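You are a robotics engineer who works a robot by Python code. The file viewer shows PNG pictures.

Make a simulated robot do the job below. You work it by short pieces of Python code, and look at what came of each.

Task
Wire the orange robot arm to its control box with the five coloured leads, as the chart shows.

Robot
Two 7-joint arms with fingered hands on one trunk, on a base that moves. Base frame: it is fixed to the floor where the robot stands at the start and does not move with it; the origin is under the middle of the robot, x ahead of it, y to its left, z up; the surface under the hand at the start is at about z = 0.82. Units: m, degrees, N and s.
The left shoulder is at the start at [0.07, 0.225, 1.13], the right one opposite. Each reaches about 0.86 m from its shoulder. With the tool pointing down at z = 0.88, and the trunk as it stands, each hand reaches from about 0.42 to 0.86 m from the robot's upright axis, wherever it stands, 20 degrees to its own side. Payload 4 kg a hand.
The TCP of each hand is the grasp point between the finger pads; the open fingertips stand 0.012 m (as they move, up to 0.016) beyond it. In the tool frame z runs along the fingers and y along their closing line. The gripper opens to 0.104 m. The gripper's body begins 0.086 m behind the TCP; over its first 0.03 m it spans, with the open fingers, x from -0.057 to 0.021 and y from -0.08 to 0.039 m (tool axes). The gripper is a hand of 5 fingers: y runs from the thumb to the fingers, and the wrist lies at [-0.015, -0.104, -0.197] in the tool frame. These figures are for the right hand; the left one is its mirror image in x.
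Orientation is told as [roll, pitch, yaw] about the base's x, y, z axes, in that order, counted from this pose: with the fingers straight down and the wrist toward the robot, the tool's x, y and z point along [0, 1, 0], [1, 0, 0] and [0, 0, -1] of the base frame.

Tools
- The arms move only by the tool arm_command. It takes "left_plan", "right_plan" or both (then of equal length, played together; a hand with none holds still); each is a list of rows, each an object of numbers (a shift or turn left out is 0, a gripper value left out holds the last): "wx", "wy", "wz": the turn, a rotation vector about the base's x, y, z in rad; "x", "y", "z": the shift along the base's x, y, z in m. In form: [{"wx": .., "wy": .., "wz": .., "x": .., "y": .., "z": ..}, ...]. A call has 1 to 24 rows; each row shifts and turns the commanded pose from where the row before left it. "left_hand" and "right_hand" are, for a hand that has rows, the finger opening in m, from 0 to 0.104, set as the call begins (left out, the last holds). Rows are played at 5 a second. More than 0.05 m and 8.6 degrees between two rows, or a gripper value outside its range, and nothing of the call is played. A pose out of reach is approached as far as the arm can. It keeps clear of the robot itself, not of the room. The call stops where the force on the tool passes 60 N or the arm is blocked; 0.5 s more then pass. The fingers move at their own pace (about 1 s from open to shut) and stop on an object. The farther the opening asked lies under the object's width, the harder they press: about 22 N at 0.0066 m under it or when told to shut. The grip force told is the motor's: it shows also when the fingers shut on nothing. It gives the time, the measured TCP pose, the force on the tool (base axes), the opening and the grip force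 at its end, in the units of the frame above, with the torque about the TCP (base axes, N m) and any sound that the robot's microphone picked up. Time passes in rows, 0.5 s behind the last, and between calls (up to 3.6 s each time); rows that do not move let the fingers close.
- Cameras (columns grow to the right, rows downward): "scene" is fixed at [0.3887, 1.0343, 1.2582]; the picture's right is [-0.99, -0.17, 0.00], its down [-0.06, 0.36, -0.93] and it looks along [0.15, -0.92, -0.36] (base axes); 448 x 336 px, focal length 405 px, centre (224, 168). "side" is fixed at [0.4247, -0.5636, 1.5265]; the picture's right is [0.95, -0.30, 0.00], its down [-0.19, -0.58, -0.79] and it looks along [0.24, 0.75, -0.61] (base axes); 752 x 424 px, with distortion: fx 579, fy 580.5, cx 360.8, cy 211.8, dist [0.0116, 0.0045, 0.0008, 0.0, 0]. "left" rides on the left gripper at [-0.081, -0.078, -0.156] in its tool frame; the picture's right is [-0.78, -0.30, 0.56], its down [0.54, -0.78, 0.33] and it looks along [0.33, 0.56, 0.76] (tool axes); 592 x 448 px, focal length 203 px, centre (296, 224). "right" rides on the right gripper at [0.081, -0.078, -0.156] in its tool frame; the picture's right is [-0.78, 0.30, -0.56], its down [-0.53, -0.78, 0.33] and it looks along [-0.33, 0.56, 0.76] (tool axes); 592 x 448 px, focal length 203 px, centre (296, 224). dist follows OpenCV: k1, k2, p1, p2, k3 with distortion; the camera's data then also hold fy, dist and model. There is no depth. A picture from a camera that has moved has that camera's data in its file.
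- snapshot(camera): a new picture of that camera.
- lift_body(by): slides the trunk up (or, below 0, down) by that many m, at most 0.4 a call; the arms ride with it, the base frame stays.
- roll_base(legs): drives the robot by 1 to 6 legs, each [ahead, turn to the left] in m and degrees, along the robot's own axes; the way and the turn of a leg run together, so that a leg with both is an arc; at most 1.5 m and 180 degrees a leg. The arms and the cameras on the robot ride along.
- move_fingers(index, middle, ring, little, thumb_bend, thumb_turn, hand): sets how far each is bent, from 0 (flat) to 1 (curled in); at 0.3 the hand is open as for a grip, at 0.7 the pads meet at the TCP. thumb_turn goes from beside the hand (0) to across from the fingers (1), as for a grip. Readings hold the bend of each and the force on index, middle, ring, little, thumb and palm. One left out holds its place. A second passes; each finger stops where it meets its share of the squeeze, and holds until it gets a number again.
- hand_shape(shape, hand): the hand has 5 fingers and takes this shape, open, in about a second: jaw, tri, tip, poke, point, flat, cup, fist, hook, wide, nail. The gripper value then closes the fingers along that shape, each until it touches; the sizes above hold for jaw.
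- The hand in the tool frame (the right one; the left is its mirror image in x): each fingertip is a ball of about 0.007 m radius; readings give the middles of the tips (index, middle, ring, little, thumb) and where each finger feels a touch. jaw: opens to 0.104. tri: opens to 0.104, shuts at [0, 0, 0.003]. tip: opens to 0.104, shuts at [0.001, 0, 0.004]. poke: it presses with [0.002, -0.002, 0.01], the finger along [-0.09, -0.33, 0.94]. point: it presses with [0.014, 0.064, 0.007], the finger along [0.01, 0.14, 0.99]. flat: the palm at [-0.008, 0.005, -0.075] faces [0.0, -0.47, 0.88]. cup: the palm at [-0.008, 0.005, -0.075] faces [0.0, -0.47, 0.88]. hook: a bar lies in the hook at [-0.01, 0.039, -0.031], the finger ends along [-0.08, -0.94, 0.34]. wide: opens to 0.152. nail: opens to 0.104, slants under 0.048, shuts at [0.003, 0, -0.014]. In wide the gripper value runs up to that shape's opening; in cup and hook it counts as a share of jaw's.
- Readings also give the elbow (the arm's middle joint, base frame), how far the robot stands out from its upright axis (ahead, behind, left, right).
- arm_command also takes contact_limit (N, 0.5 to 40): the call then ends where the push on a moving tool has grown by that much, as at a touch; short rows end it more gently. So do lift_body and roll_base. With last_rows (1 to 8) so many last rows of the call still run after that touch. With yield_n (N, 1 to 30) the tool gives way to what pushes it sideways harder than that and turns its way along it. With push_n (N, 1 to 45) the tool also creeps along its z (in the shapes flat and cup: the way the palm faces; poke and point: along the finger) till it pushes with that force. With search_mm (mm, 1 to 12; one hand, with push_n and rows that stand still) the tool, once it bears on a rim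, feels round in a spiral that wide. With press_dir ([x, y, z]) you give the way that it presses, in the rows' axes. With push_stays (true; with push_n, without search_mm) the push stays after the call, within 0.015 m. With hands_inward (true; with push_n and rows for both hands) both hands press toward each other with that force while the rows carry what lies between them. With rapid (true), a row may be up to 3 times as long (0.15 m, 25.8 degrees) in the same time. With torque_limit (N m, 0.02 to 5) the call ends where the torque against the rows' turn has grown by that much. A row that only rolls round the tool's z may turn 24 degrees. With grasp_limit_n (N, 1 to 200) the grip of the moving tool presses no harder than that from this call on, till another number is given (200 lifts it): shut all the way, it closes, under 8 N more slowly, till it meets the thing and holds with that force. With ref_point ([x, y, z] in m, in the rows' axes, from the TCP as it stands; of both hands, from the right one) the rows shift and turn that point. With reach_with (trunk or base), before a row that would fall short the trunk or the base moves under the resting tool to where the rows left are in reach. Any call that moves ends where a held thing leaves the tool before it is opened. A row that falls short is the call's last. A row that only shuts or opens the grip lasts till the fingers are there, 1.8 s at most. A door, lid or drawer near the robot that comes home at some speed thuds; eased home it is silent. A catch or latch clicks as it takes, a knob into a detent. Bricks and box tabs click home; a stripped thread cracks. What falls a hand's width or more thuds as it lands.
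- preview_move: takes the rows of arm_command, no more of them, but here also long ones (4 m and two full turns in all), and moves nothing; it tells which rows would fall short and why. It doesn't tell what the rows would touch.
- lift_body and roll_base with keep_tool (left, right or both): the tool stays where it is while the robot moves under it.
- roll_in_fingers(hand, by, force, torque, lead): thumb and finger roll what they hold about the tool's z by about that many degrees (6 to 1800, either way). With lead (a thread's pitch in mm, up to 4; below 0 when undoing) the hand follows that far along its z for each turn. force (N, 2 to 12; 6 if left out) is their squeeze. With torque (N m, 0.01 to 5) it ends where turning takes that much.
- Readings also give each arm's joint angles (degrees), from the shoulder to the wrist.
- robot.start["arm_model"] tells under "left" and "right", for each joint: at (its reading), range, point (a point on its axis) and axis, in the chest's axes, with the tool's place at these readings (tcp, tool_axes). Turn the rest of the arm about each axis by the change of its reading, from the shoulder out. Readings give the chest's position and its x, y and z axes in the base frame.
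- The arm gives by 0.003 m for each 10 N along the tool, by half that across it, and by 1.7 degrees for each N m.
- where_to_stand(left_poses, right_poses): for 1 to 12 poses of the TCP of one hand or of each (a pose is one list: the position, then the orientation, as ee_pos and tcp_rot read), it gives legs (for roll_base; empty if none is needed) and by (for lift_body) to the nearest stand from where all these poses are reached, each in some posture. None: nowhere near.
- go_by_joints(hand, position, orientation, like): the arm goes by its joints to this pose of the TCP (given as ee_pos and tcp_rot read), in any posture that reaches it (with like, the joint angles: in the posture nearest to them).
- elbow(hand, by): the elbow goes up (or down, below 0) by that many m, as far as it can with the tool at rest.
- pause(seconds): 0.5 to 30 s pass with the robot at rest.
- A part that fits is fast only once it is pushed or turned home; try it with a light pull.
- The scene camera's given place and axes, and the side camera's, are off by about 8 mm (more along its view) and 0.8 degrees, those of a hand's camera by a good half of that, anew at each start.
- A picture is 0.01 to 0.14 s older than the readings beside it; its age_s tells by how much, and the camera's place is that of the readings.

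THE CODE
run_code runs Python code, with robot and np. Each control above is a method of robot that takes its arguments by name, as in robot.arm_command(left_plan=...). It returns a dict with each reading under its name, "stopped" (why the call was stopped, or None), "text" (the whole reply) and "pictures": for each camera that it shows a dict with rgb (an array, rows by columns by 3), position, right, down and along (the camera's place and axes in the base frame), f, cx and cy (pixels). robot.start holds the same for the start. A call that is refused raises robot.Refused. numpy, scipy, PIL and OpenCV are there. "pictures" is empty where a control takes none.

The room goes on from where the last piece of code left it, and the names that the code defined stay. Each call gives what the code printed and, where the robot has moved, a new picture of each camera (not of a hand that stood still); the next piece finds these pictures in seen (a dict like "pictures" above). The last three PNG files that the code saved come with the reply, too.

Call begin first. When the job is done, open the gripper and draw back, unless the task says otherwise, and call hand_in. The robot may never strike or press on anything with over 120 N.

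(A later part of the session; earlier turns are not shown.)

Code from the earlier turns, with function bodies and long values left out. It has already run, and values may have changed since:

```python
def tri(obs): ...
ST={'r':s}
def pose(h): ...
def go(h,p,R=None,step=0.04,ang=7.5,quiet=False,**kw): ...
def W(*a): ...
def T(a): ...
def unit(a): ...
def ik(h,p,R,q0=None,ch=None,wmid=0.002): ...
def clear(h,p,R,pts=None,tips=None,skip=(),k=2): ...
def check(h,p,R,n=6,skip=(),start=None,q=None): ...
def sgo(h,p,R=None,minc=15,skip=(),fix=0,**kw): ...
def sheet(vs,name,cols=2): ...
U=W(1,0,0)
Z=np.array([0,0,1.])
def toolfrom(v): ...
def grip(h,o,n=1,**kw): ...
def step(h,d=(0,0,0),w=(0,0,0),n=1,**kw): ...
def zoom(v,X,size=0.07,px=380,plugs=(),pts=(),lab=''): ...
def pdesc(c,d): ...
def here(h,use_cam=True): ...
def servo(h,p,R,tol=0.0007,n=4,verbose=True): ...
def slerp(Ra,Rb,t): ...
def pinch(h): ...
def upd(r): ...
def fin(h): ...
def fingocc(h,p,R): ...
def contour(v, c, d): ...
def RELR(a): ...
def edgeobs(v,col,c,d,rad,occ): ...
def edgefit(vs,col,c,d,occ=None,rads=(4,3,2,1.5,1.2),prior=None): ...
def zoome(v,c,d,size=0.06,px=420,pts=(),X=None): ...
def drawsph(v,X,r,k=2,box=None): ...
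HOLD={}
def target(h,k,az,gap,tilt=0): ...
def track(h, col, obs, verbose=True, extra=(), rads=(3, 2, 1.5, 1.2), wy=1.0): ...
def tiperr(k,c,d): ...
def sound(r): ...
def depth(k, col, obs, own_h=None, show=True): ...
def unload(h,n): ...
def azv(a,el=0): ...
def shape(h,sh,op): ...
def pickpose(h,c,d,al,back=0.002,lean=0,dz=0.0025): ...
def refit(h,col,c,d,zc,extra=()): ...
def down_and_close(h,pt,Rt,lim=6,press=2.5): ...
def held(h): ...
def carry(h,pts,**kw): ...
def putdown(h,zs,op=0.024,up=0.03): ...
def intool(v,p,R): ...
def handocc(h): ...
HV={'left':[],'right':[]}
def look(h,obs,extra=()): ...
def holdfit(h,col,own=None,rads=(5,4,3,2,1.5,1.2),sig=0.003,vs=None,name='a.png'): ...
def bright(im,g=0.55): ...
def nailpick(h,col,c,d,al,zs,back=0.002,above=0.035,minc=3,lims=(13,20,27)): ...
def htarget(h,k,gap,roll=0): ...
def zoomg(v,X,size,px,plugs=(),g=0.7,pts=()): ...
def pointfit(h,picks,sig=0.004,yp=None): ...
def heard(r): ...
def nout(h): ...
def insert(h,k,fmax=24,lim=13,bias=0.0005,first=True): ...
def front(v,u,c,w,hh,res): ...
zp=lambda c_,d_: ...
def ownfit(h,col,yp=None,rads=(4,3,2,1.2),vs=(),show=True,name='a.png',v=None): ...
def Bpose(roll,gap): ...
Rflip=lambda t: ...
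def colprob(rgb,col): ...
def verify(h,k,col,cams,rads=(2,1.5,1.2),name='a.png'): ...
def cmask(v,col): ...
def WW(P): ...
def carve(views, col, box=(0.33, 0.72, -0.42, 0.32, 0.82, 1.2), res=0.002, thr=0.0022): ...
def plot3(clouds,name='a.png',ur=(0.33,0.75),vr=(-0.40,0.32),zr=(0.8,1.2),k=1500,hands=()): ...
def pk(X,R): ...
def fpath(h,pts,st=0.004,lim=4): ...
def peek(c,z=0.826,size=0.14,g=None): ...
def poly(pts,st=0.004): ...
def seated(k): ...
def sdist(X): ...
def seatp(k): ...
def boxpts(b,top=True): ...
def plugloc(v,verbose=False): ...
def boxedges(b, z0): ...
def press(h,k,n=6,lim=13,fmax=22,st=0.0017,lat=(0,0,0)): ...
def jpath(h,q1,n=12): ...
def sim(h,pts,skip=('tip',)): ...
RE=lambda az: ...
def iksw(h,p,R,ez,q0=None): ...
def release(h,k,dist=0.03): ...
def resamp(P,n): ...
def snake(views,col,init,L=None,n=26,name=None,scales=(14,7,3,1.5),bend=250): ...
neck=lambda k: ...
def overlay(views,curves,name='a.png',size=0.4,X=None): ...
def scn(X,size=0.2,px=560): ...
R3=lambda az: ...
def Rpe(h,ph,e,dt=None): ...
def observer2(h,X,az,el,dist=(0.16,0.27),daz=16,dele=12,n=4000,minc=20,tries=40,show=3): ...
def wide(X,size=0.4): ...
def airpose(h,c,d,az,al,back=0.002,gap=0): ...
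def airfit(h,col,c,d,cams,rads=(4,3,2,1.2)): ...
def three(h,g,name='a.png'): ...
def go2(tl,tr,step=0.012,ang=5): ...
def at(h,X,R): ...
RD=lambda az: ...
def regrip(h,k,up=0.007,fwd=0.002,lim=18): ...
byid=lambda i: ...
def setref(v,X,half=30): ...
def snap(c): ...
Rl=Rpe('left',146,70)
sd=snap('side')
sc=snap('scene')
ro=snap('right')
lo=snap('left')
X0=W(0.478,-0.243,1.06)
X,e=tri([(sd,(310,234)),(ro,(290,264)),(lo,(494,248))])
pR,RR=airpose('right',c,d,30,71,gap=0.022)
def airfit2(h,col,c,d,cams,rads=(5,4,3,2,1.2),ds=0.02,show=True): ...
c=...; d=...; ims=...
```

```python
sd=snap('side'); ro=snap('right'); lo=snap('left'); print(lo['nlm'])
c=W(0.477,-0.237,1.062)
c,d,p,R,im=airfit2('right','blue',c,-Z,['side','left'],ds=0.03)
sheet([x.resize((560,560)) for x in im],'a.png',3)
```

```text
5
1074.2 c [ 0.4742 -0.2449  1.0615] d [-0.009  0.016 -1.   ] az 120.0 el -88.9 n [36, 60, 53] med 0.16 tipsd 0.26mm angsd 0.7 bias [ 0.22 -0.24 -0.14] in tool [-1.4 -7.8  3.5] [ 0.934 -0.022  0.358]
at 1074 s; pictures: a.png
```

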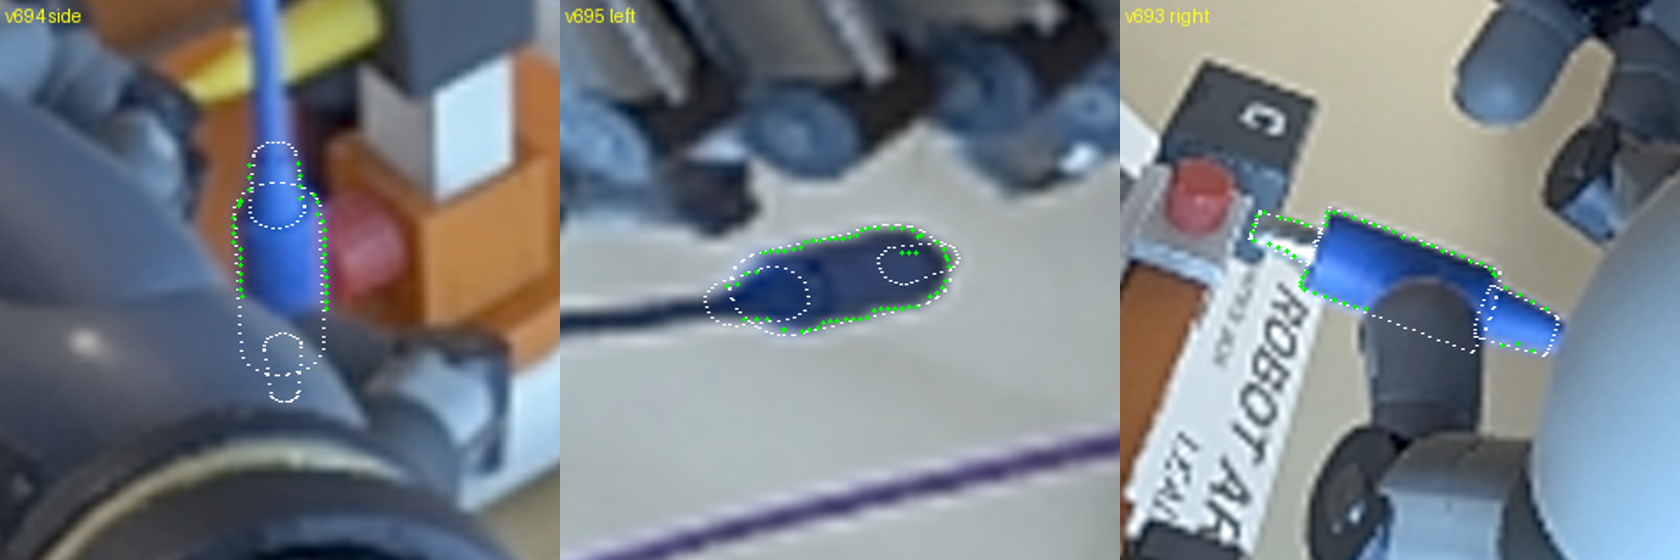

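```python
pR,RR=airpose('right',c,d,30,71,gap=0.016)
p0,R0_=here('right'); pk_,Rk_=pose('right'); off=pk_-p0; print(off)
go('right',pR+off,RR,step=0.005,quiet=True)
pR,RR=airpose('right',c,d,30,71,gap=0.0)
go('right',pR+off,RR,step=0.005,quiet=True)
c,d,p,R,im=airfit2('right','blue',c,d,['side','left'],ds=0.03,rads=(3,2,1.2))
sheet([x.resize((560,560)) for x in im],'a.png',3); fin('right'); fin('left')
```

```text
[0.0008 0.0004 0.0011]
1076.3 c [ 0.4739 -0.2452  1.062 ] d [-0.011  0.001 -1.   ] az 176.4 el -89.4 n [18, 21, 60] med 0.11 tipsd 0.49mm angsd 0.9 bias [ 0.25  0.12 -0.2 ] in tool [  5.4  -1.2 -14.1] [ 0.95  -0.009  0.311]
t 1076.3 right open 0.0251 grip 0.0 ff [0.0, 0.1, 0.0, 0.0, 0.0, 0.0] tips [[1.7, 19.6, -13.3], [2.7, -20.6, -14.7]] F [ 0.1  0.9 -0.4] touch None
t 1076.3 left open 0.0053 grip 6.1 ff [5.7, 0.1, 0.0, 0.0, 5.6, 0.0] tips [[-3.5, 8.1, -13.9], [-3.2, -11.5, -15.5]] F [-0.2 -0.6  1.1] touch [[-1.1, 2.6, -10.2], None, None, None, [-1.7, -7.0, -10.9]]
at 1076 s; pictures: scene, right, side, a.png
```

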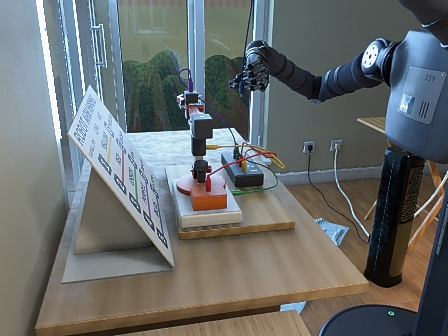

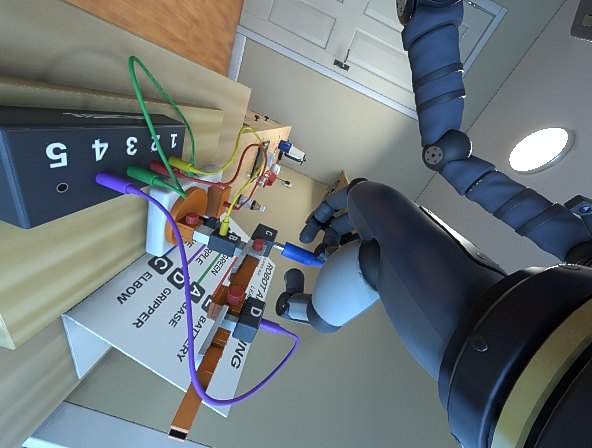

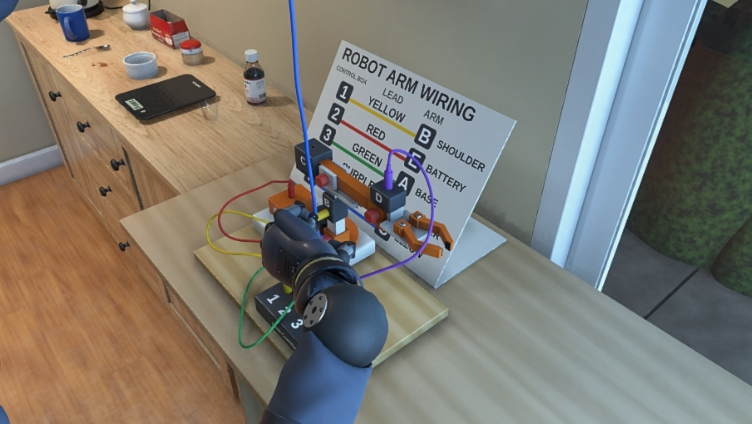

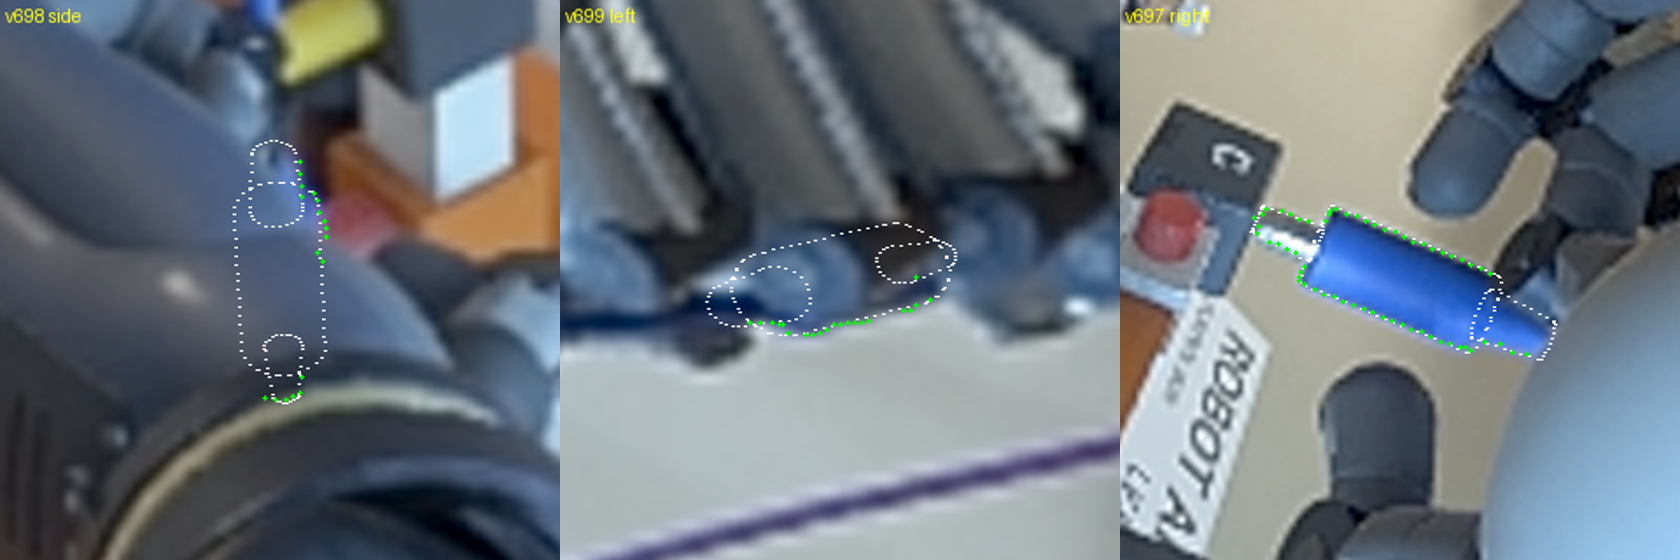

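```python
p,R=pose('right'); step('right',-R[:,2]*0.001,n=1)
grip('right',0.0,3,grasp_limit_n=6); fin('right')
step('right',(0,0,0),n=3,grasp_limit_n=8); fin('right')
HOLD['right']=(np.array([0.005,-0.002,-0.0135]),np.array([0.95,-0.009,0.311]))
ims=ownfit('right','blue',show=False)
own=snap('left'); p,R=toolfrom(own); ct,dt=HOLD['left']
sheet([ims[0].resize((600,600)),bright(zoom(own,p+R@ct,0.06,600,[(p+R@ct,R@dt)]),0.55)],'a.png',2); fin('left')
```

```text
t 1078.8 right open 0.0047 grip 6.2 ff [6.5, 0.0, 0.0, 0.1, 6.6, 0.1] tips [[3.5, 8.4, -12.7], [3.0, -12.7, -14.9]] F [ 0.4 -0.4 -0.1] touch [[3.9, 3.3, -12.8], None, None, None, [2.7, -7.5, -14.9]]
t 1079.6 right open 0.0044 grip 8.1 ff [7.3, 0.0, 0.0, 0.0, 7.3, 0.0] tips [[3.5, 8.4, -12.7], [3.0, -12.7, -14.9]] F [-0.2  0.6  0.3] touch [[3.4, 2.7, -12.0], None, None, None, [2.5, -7.6, -14.8]]
hold [  5.5  -2.  -12.7] [ 0.984 -0.174  0.047] alpha 87.3 tip moved [ 1.2 -3.7 -5.1] n [48] med 0.11 tipsd 1.90mm angsd 2.0 bias [-0.19]
t 1079.6 left open 0.0053 grip 6.4 ff [5.7, 0.0, 0.1, 0.1, 5.6, 0.0] tips [[-3.5, 8.1, -13.9], [-3.2, -11.5, -15.5]] F [ 0.6  0.2 -0.6] touch [[-2.0, 2.4, -11.3], None, None, None, [-2.0, -6.8, -11.0]]
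at 1080 s; pictures: scene, right, side, a.png
```

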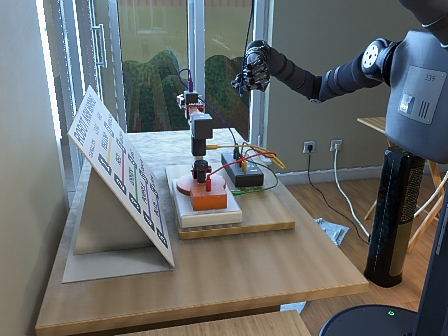

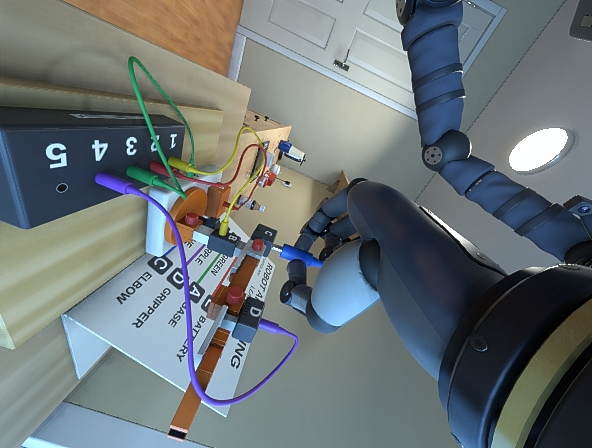

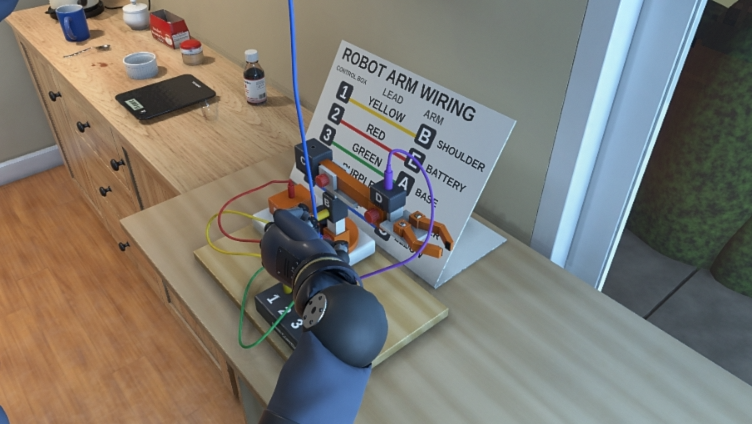

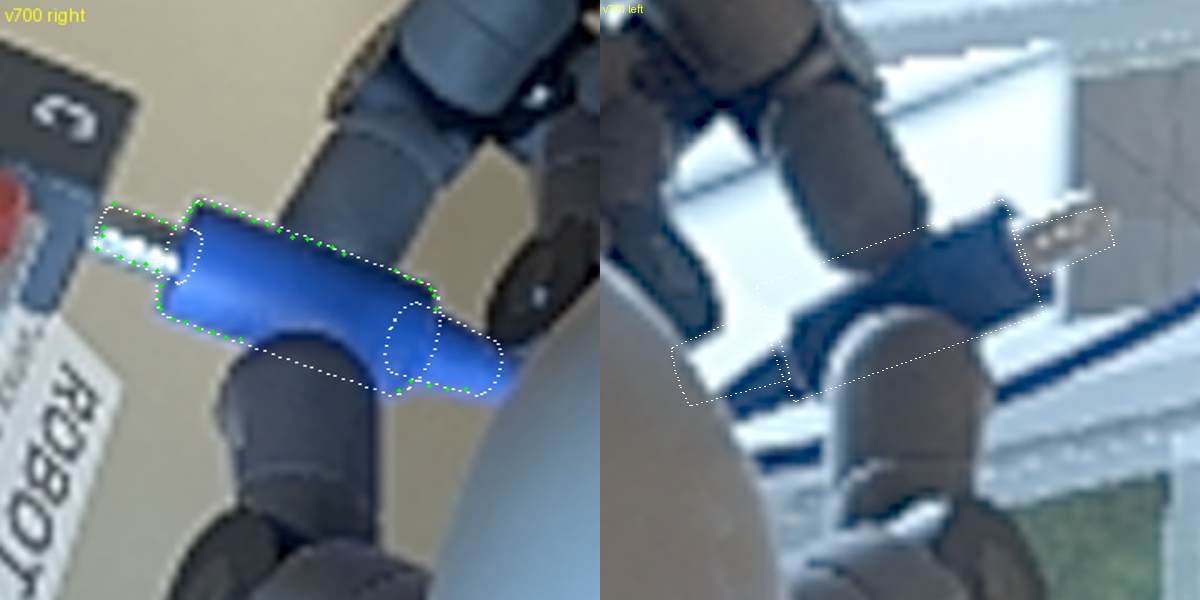

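```python
HOLD['right']=(np.array([0.0052,-0.002,-0.0132]),unit([0.95,-0.04,0.31]))
HOLD['left']=(np.array([-0.003,-0.002,-0.009]),unit([-0.995,0,0.08]))
h='left';g='right'
for az in (-20,-35,-50):
    p,R=target(h,'C',az,0.0); q,e,mg,pts=ik(h,p,R); print(az,q.round(0),round(mg),round(e,1),clear(h,p,R,pts,skip=('tip',),k=4))
pC,RC=target(h,'C',-35,0.05)
XC=pC+RC@pinch(h)
path=[(W(0.46,-0.15,1.32),slerp(pose(h)[1],RC,0.4)),(W(0.52,-0.08,1.22),slerp(pose(h)[1],RC,0.8)),(W(0.57,-0.05,1.14),RC)]
sim(h,path)
```

```text
-20 [ 64.  32. -62. 106.  49. -23. -66.] 38 0.0 [(14, 'Cbox', 'index'), (21, 'arm', 'index'), (30, 'knobU', 'index'), (51, 'redc', 'cam')]
-35 [  50.   21.  -37.   96.   91.  -44. -120.] 44 0.0 [(14, 'Cbox', 'index'), (21, 'arm', 'index'), (34, 'knobU', 'index'), (62, 'col', 'index')]
-50 [  51.   13.  -27.   83.  103.  -66. -138.] 34 0.0 [(15, 'Cbox', 'index'), (24, 'arm', 'index'), (39, 'knobU', 'index'), (64, 'col', 'index')]
[ 0.46 -0.15  1.32] ([(185, 'other', 'index'), (249, 'purc', 'thumb'), np.float64(1.0)], 20, np.float64(0.0), array([109.,  12., -58.,  89.,  97., -59., -57.]))
[ 0.52 -0.08  1.22] ([(152, 'other', 'index'), (178, 'purc', 'index'), np.float64(1.0)], 37, np.float64(0.0), array([ 83.,  26., -54., 107.,  83., -44., -73.]))
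[ 0.57 -0.05  1.14] ([(90, 'Cbox', 'thumb'), (103, 'arm', 'index'), np.float64(1.0)], 36, np.float64(0.0), array([  62.,   27.,  -46.,  105.,   86.,  -39., -100.]))
at 1080 s; pictures: none, as the robot has not moved
```

```python
ok=carry(h,path); print(ok); fin('right')
three(h,g)
```

```text
left T [ 0.4712 -0.158   1.3154] err [0.1 0.5 0.5] 0.4deg F [-0.8 -0.4 -0.5] open 0.0053 grip 6.1 q [114  14 -65  89 103 -54 -58] [(185, 'other', 'index'), (249, 'purc', 'thumb'), np.float64(1.0)]
left T [ 0.5306 -0.0923  1.2194] err [-1.2 -3.2  0.3] 0.2deg F [-0.8  0.5  0.6] open 0.005 grip 5.5 q [ 93  31 -66 107  89 -34 -71] [(151, 'other', 'index'), (178, 'purc', 'index'), np.float64(1.0)]
left T [ 0.5806 -0.058   1.1401] err [-1.1  1.1 -1.2] 0.3deg F [-0.4  0.6 -0.8] open 0.005 grip 6.8 q [  75   35  -64  105   98  -24 -102] [(90, 'Cbox', 'thumb'), (103, 'arm', 'index'), np.float64(1.0)]
t 1087.2 left open 0.005 grip 6.8 ff [5.7, 0.1, 0.0, 0.0, 5.7, 0.1] tips [[-3.5, 8.1, -13.9], [-3.2, -11.5, -15.5]] F [-0.4  0.6 -0.8] touch [[-1.0, 2.2, -11.1], None, None, None, [-2.0, -6.7, -11.2]]
True
t 1087.2 right open 0.0052 grip 7.9 ff [8.0, 0.1, 0.0, 0.1, 8.0, 0.0] tips [[4.7, 7.3, -13.4], [3.2, -13.2, -15.0]] F [0.9 0.4 0.2] touch [[5.6, 3.3, -13.6], None, None, None, [2.7, -8.0, -14.6]]
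at 1087 s; pictures: scene, left, side, a.png
```

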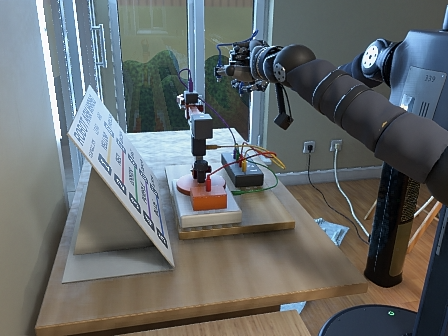

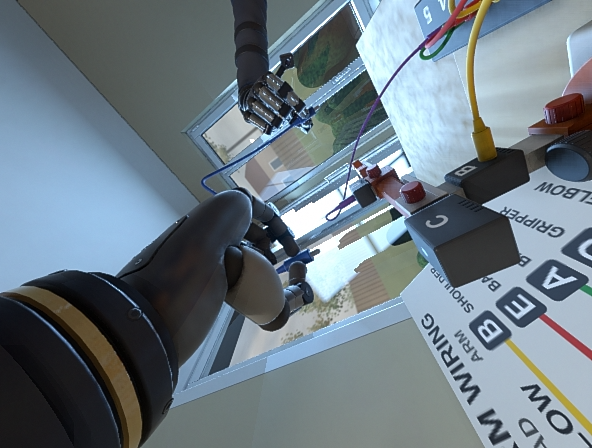

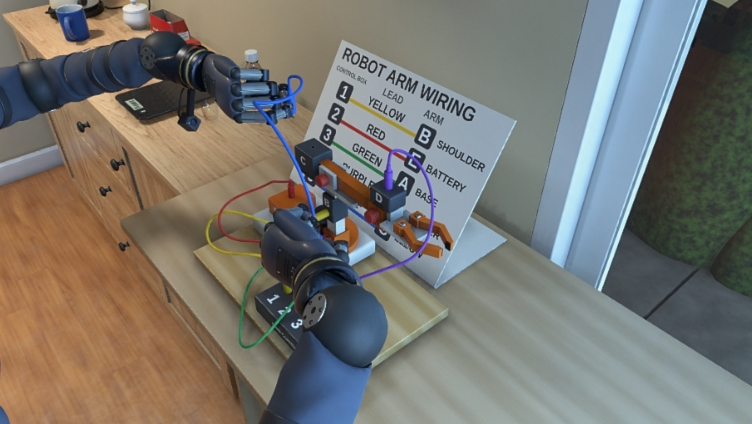

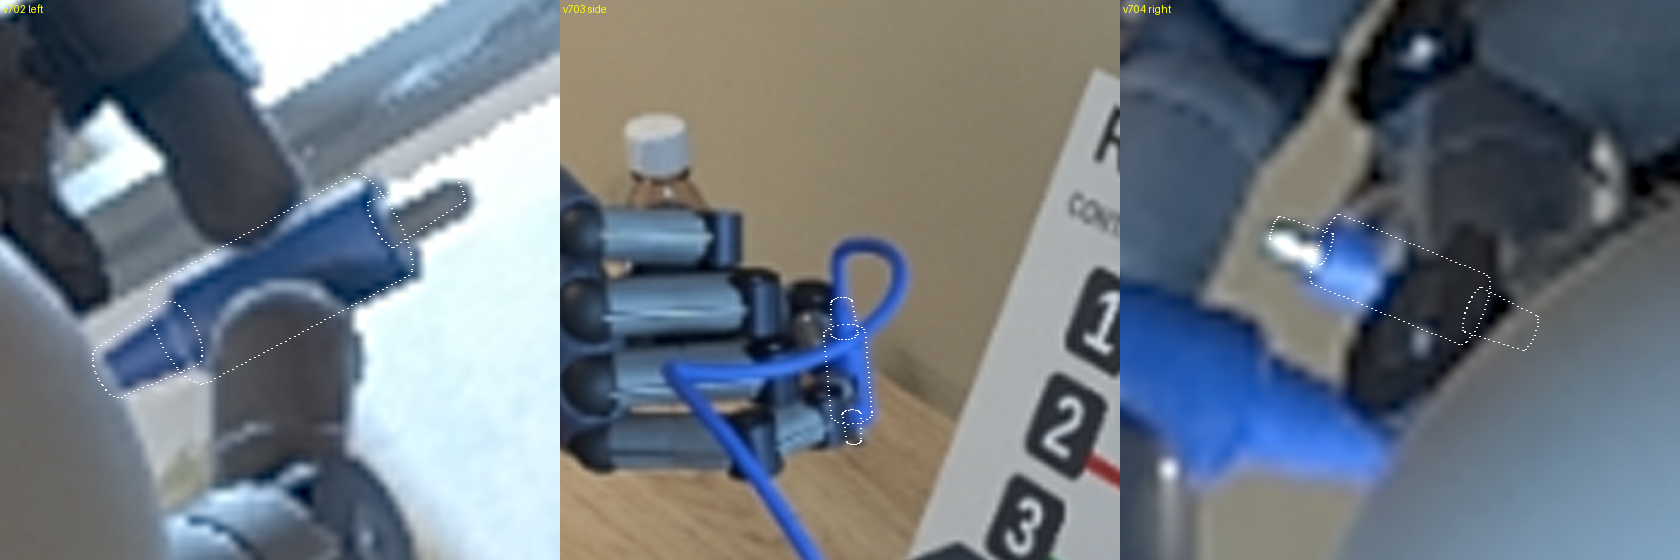

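```python
pC,RC=target(h,'C',-35,0.035); sgo(h,pC,RC,minc=10,skip=('tip',),step=0.012)
pC,RC=target(h,'C',-35,0.02); sgo(h,pC,RC,minc=10,skip=('tip',),step=0.008)
HV[h]=[]; own=look(h,'side',('right',)); holdfit(h,'blue',own,rads=(4,3,2,1.5,1.2)); fin(h); fin(g)
```

```text
left T [ 0.6244 -0.0451  1.1031] err [2.9 0.8 0.2] 0.2deg F [0.2 0.7 0.3] open 0.005 grip 6.7 q [  68   32  -58   96  107  -29 -120] [(49, 'Cbox', 'index'), (56, 'arm', 'index'), np.float64(1.0)]
left T [ 0.6191 -0.0469  1.0864] err [-2.4 -1.  -1.5] 0.3deg F [-0.3 -0.5  0.7] open 0.005 grip 6.5 q [  66   32  -59   97  107  -27 -122] [(34, 'Cbox', 'index'), (41, 'arm', 'index'), np.float64(1.0)]
lm 12 [18, 9]
hold [-4.4 -2.8 -8.6] [-0.99   0.002  0.143] alpha 81.8 tip moved [-1.3 -0.8  1.8] n [36, 24, 54] med 0.13 tipsd 0.43mm angsd 0.8 bias [-0.3   0.66 -0.53]
t 1089.8 left open 0.005 grip 6.5 ff [5.6, 0.1, 0.0, 0.0, 5.6, 0.1] tips [[-3.5, 8.1, -13.9], [-3.2, -11.5, -15.5]] F [-0.3 -0.5  0.7] touch [[-1.3, 3.1, -10.7], None, None, None, [-3.4, -6.8, -10.6]]
t 1089.8 right open 0.0048 grip 8.0 ff [8.0, 0.0, 0.0, 0.1, 8.0, 0.1] tips [[3.7, 8.5, -14.2], [3.2, -13.2, -15.0]] F [-0.3 -0.3  0.5] touch [[4.3, 2.7, -13.5], None, None, None, [3.5, -8.4, -15.5]]
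at 1090 s; pictures: scene, left, side, a.png
```

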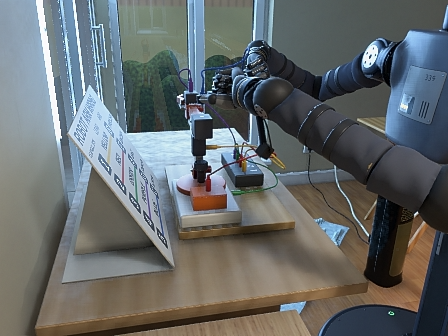

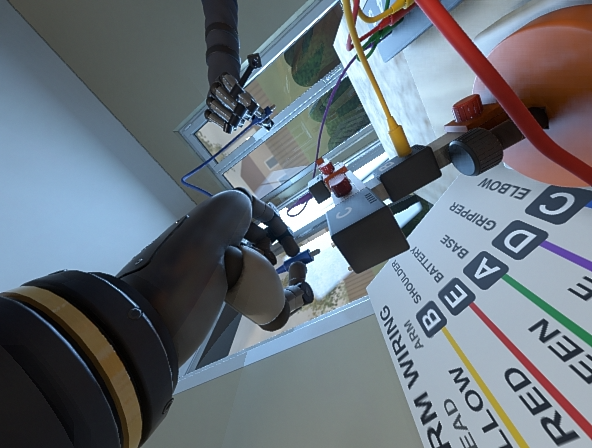

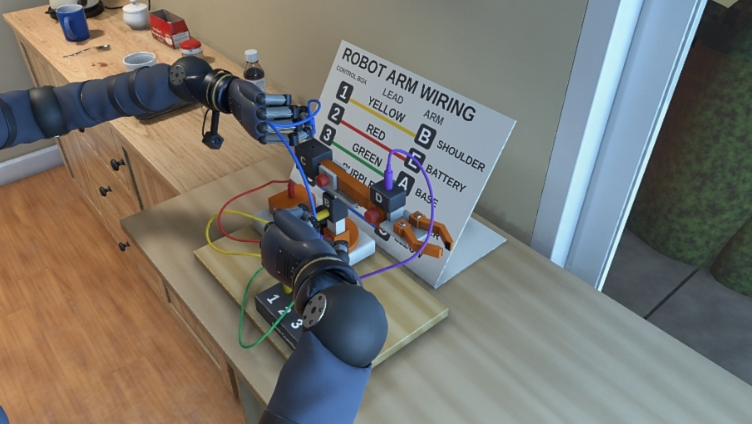

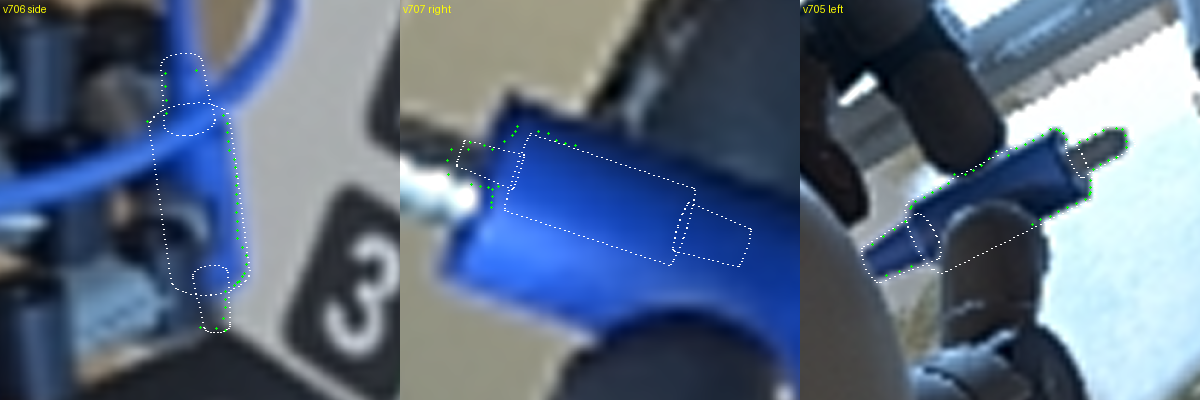

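```python
p,R=pose(g); print(check(g,p+Z*0.08,R))
sgo(g,p+Z*0.08-U*0.005,R,step=0.012)
HV[h]=[]; own=look(h,'side',('right',)); holdfit(h,'blue',own,rads=(4,3,2,1.5,1.2)); fin(h); fin(g)
```

```text
([(90, 'purc', 'thumb'), (99, 'Dbox', 'tip_thumb'), np.float64(0.17)], 26, np.float64(0.0), array([  35.,   54.,    6.,  115.,  115.,  -75., -103.]))
right T [ 0.4825 -0.2364  1.1432] err [ 1.5  0.7 -0.6] 0.2deg F [ 0.3  0.8 -0.8] open 0.0048 grip 7.7 q [  33   69   -3  116  128  -61 -112] [(91, 'purc', 'thumb'), (100, 'Dbox', 'tip_thumb'), np.float64(0.17)]
lm 12 [16, 10]
hold [-4.3 -2.8 -8.2] [-0.986  0.016  0.167] alpha 80.4 tip moved [0.3 0.3 0.9] n [45, 55, 53] med 0.14 tipsd 0.32mm angsd 0.8 bias [-0.05  0.03 -0.49]
t 1091.6 left open 0.004 grip 6.0 ff [4.8, 0.0, 0.0, 0.1, 4.8, 0.0] tips [[-4.5, 8.2, -12.9], [-3.2, -11.5, -15.5]] F [-0.4 -0.3  1. ] touch [[-2.5, 3.3, -10.7], None, None, None, [-1.4, -7.2, -10.1]]
t 1091.6 right open 0.0048 grip 7.7 ff [7.9, 0.1, 0.1, 0.1, 7.9, 0.0] tips [[3.7, 8.5, -14.2], [3.2, -13.2, -15.0]] F [ 0.3  0.8 -0.8] touch [[3.9, 3.4, -13.6], None, None, None, [2.5, -8.3, -15.0]]
at 1092 s; pictures: scene, right, side, a.png
```

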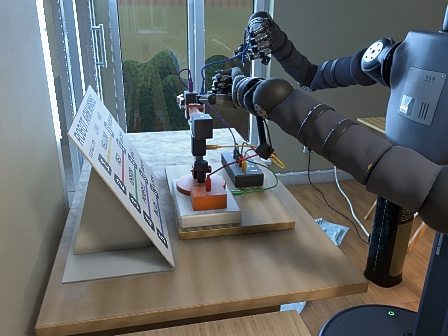

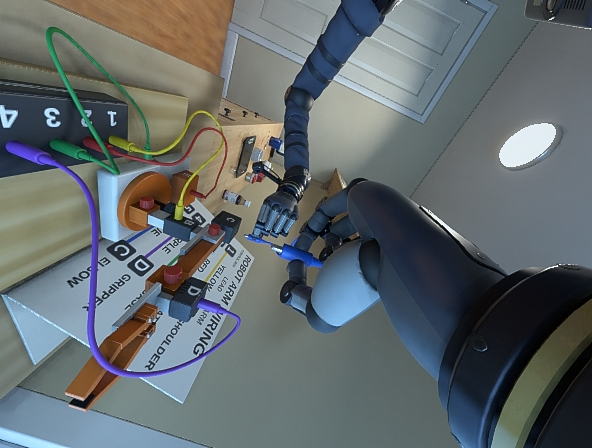

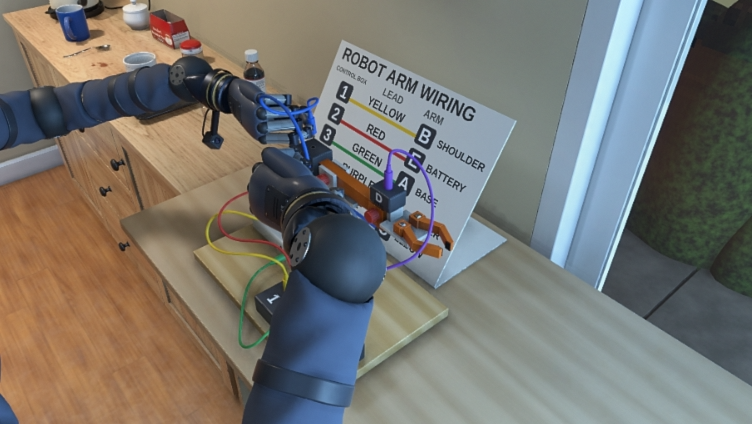

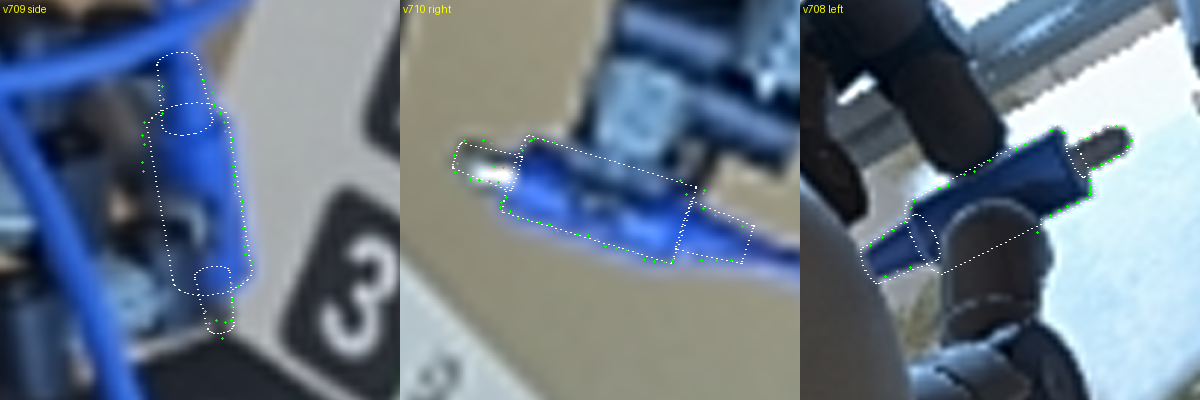

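```python
pC,RC=target(h,'C',-35,0.010); sgo(h,pC,RC,minc=8,skip=('tip',),step=0.005)
pC,RC=target(h,'C',-35,0.004); servo(h,pC,RC,tol=0.0006)
hv=verify(h,'C','blue',['side','right']); fin(h)
```

```text
left T [ 0.6221 -0.0458  1.0784] err [ 1.5  0.6 -0. ] 0.2deg F [-0.7  0.5 -0.2] open 0.0039 grip 6.4 q [  70   32  -61   96  106  -31 -116] [(26, 'Cbox', 'index'), (33, 'arm', 'index'), np.float64(1.0)]
servo left left over mm [-0.1 -0.2 -0.2] deg 0.2 lm 13
by hand: tip rel socket C [0.1 0.2 4.2] tilt 0.0 [-0.001  0.    -1.   ]
by sight: tip rel socket C [-0.   0.3  4.2] tilt 0.9 [-0.009  0.013 -1.   ]
n [41, 54, 51] med 0.12 tipsd 0.31mm angsd 0.7 bias [-0.13 -0.06 -0.53] lm [16, 10, 13]
t 1093.3 left open 0.0039 grip 6.1 ff [4.8, 0.1, 0.0, 0.0, 4.7, 0.0] tips [[-4.5, 8.2, -12.9], [-3.2, -11.5, -15.5]] F [-0.1 -0.3 -0.1] touch [[-2.9, 3.0, -11.3], None, None, None, [-1.8, -7.1, -10.4]]
at 1093 s; pictures: scene, left, side, a.png
```

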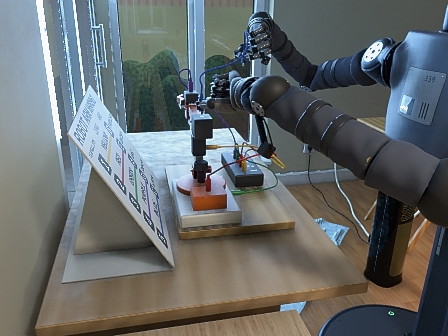

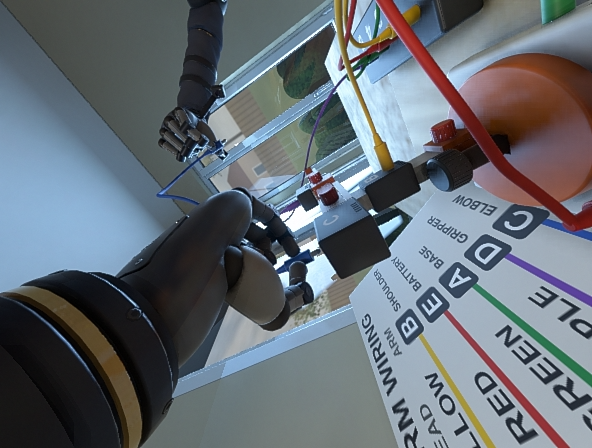

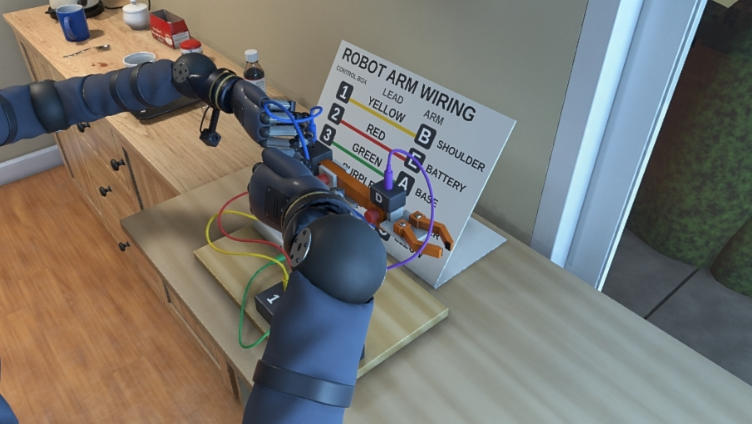

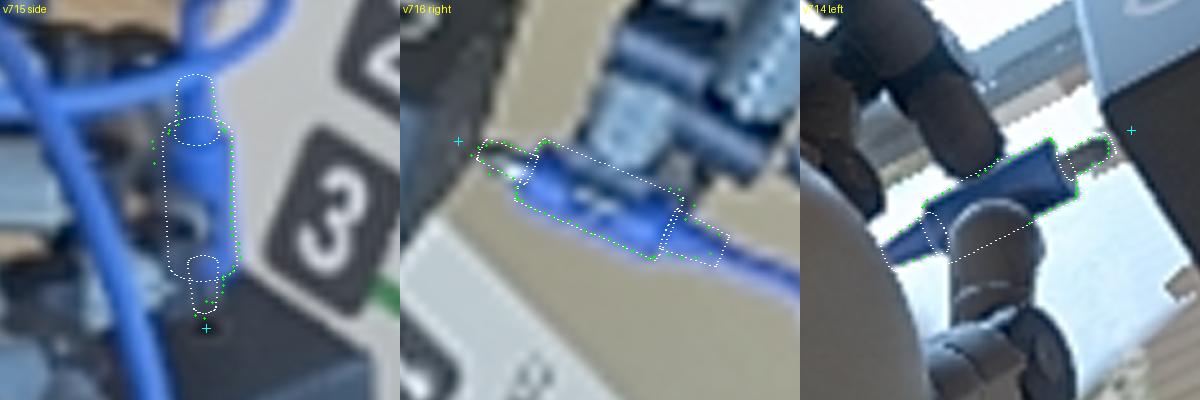

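```python
r=step(h,-Z*0.0075,n=12,contact_limit=2.5); print(r['stopped'],heard(r)); fin(h)
hv=verify(h,'C','blue',['side','right'])
```

```text
STOPPED: stopped in row 12 (left hand): the force on the tool changed by as much as was asked; the commanded pose now lies on the row's line, as far along as t
stopped in row 12 (left hand): the force on the tool changed by as much as was asked; the commanded pose now lies on the row's line, as far along as the tool got []
t 1096.5 left open 0.0045 grip 8.4 ff [6.9, 0.0, 0.0, 0.0, 7.1, 0.1] tips [[-4.4, 8.2, -13.4], [-3.2, -11.5, -15.5]] F [-0.8  0.7  1.5] touch [[-1.8, 2.7, -9.7], None, None, None, [-3.5, -7.0, -9.2]]
by hand: tip rel socket C [-0.4  1.1 -2.9] tilt 0.3 [-0.005  0.001 -1.   ]
by sight: tip rel socket C [ 0.3  0.2 -2.2] tilt 3.0 [ 0.035 -0.04  -0.999]
n [44, 54, 44] med 0.14 tipsd 0.37mm angsd 0.8 bias [-0.07 -0.09 -0.55] lm [16, 10, 12]
at 1096 s; pictures: scene, left, side, a.png
```

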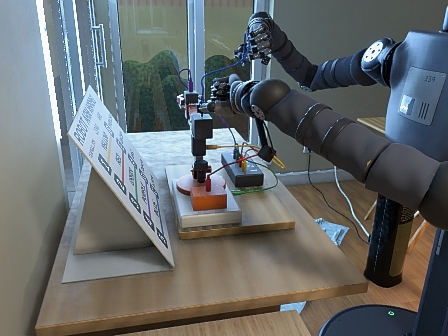

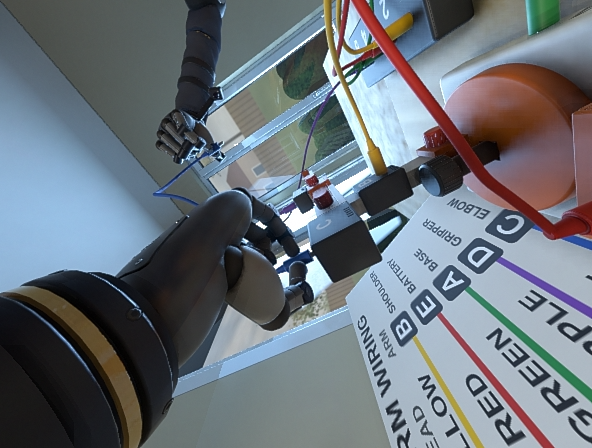

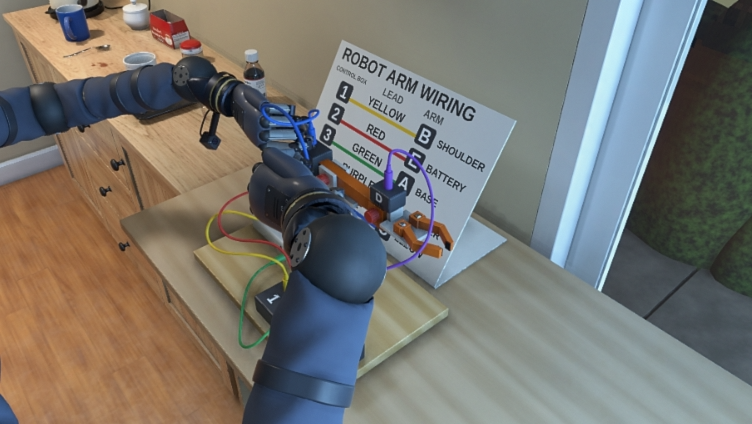

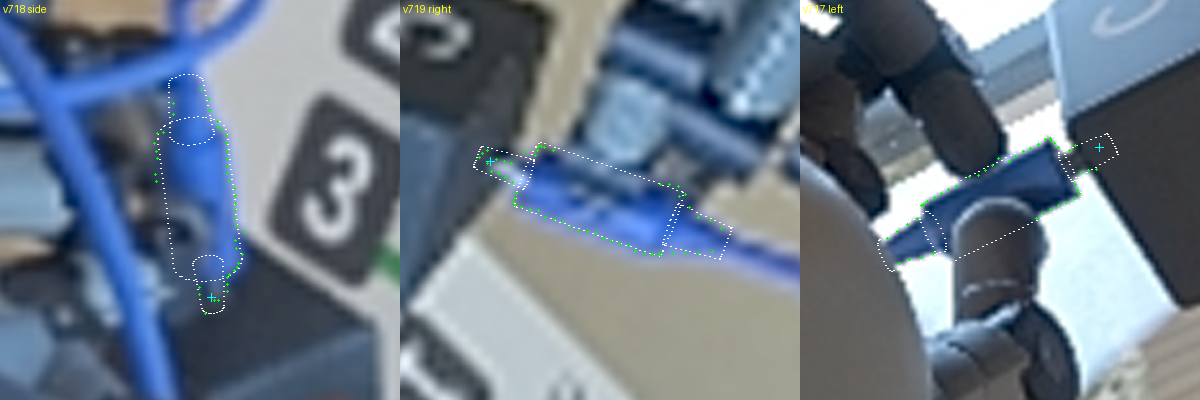

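```python
step(h,W(0.0008,-0.0009,0),n=2)
sn=press(h,'C',n=2,lim=14); print(sn)
hv=verify(h,'C','blue',['side','right']); fin(h)
```

```text
F [-1.  -1.   3.4] grip 9.3 [[-2.1, 3.4, -10.1], [-0.9, -7.0, -9.8]] []
F [-0.5  0.1  4.4] grip 14.1 [[-1.4, 3.1, -8.7], [-2.0, -7.2, -8.5]] []
False
by hand: tip rel socket C [ 0.2 -0.4 -3.9] tilt 0.2 [-0.004  0.001 -1.   ]
by sight: tip rel socket C [ 0.7 -0.4 -2.9] tilt 1.0 [ 0.016  0.008 -1.   ]
n [40, 52, 40] med 0.14 tipsd 0.34mm angsd 0.8 bias [-0.25 -0.32 -0.56] lm [16, 10, 12]
t 1098.8 left open 0.0036 grip 14.1 ff [12.6, 0.0, 0.1, 0.1, 12.0, 0.0] tips [[-4.4, 7.9, -13.0], [-3.1, -12.5, -14.8]] F [-0.5  0.1  4.4] touch [[-1.4, 3.1, -8.7], None, None, None, [-2.0, -7.2, -8.5]]
at 1099 s; pictures: scene, side, b.png, a.png
```

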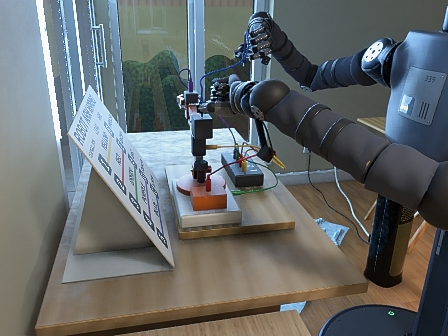

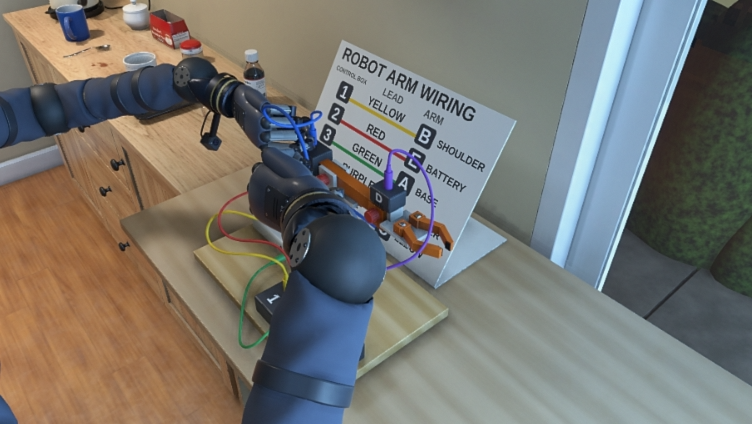

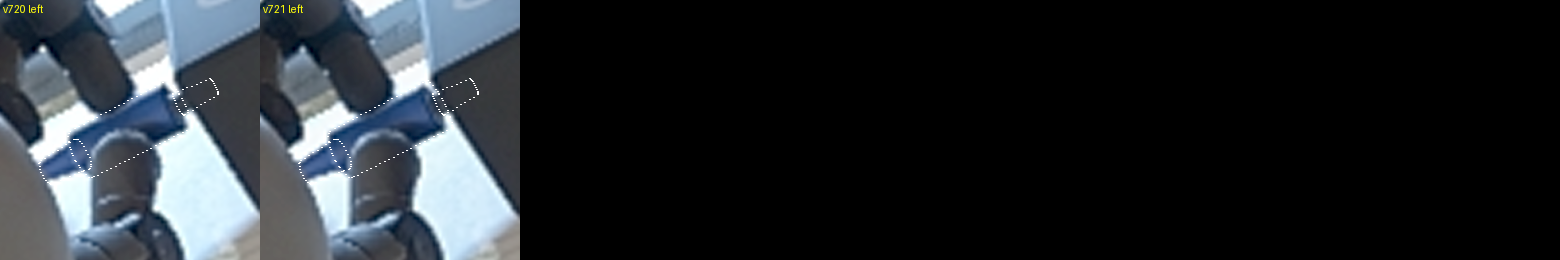

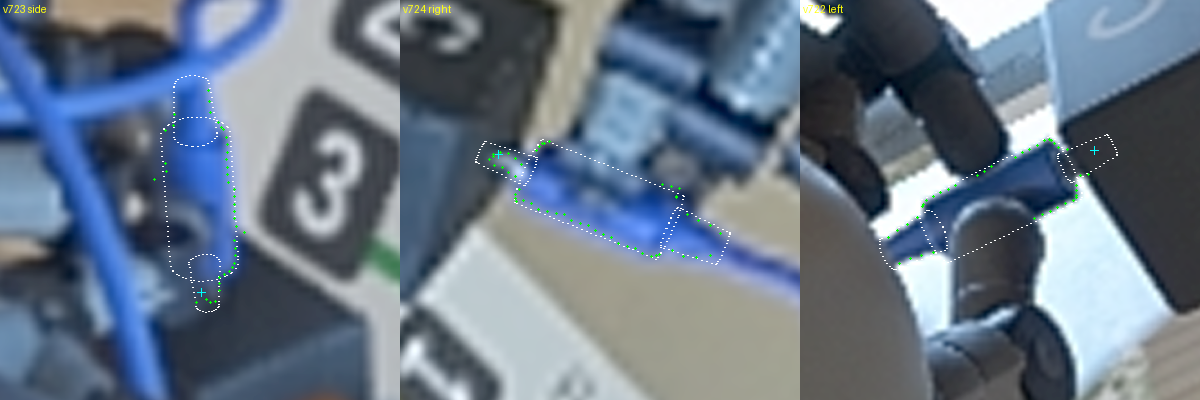

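```python
p,R=pose(h); f=unit(R[:,2]*[1,1,0])
sn=press(h,'C',n=4,lim=16,lat=f*0.0002); print(sn)
hv=verify(h,'C','blue',['side','right']); fin(h)
```

```text
F [-0.9  0.2  4.6] grip 16.8 [[-1.5, 3.1, -8.9], [-2.5, -6.8, -8.9]] []
F [-0.9 -0.5  6.2] grip 16.0 [[-0.8, 3.0, -9.1], [-0.6, -6.4, -8.7]] []
F [-0.7 -0.5  7.4] grip 16.3 [[-0.4, 2.8, -9.3], [-0.9, -7.1, -9.7]] []
F [-0.5 -0.5  9.3] grip 16.3 [[-1.8, 3.1, -10.0], [-3.7, -6.5, -8.9]] []
False
by hand: tip rel socket C [-0.1 -0.6 -8.1] tilt 0.2 [ 0.    -0.003 -1.   ]
by sight: tip rel socket C [ 0.6 -0.1 -5.7] tilt 3.4 [ 0.049  0.033 -0.998]
n [38, 50, 29] med 0.15 tipsd 0.43mm angsd 0.9 bias [-0.14 -0.18 -0.54] lm [16, 11, 11]
t 1102.4 left open 0.0029 grip 16.3 ff [14.4, 0.0, 0.0, 0.1, 15.3, 0.0] tips [[-4.4, 7.9, -13.0], [-2.3, -11.9, -15.0]] F [-0.5 -0.5  9.3] touch [[-1.8, 3.1, -10.0], None, None, None, [-3.7, -6.5, -8.9]]
at 1102 s; pictures: scene, left, side, b.png, a.png
```

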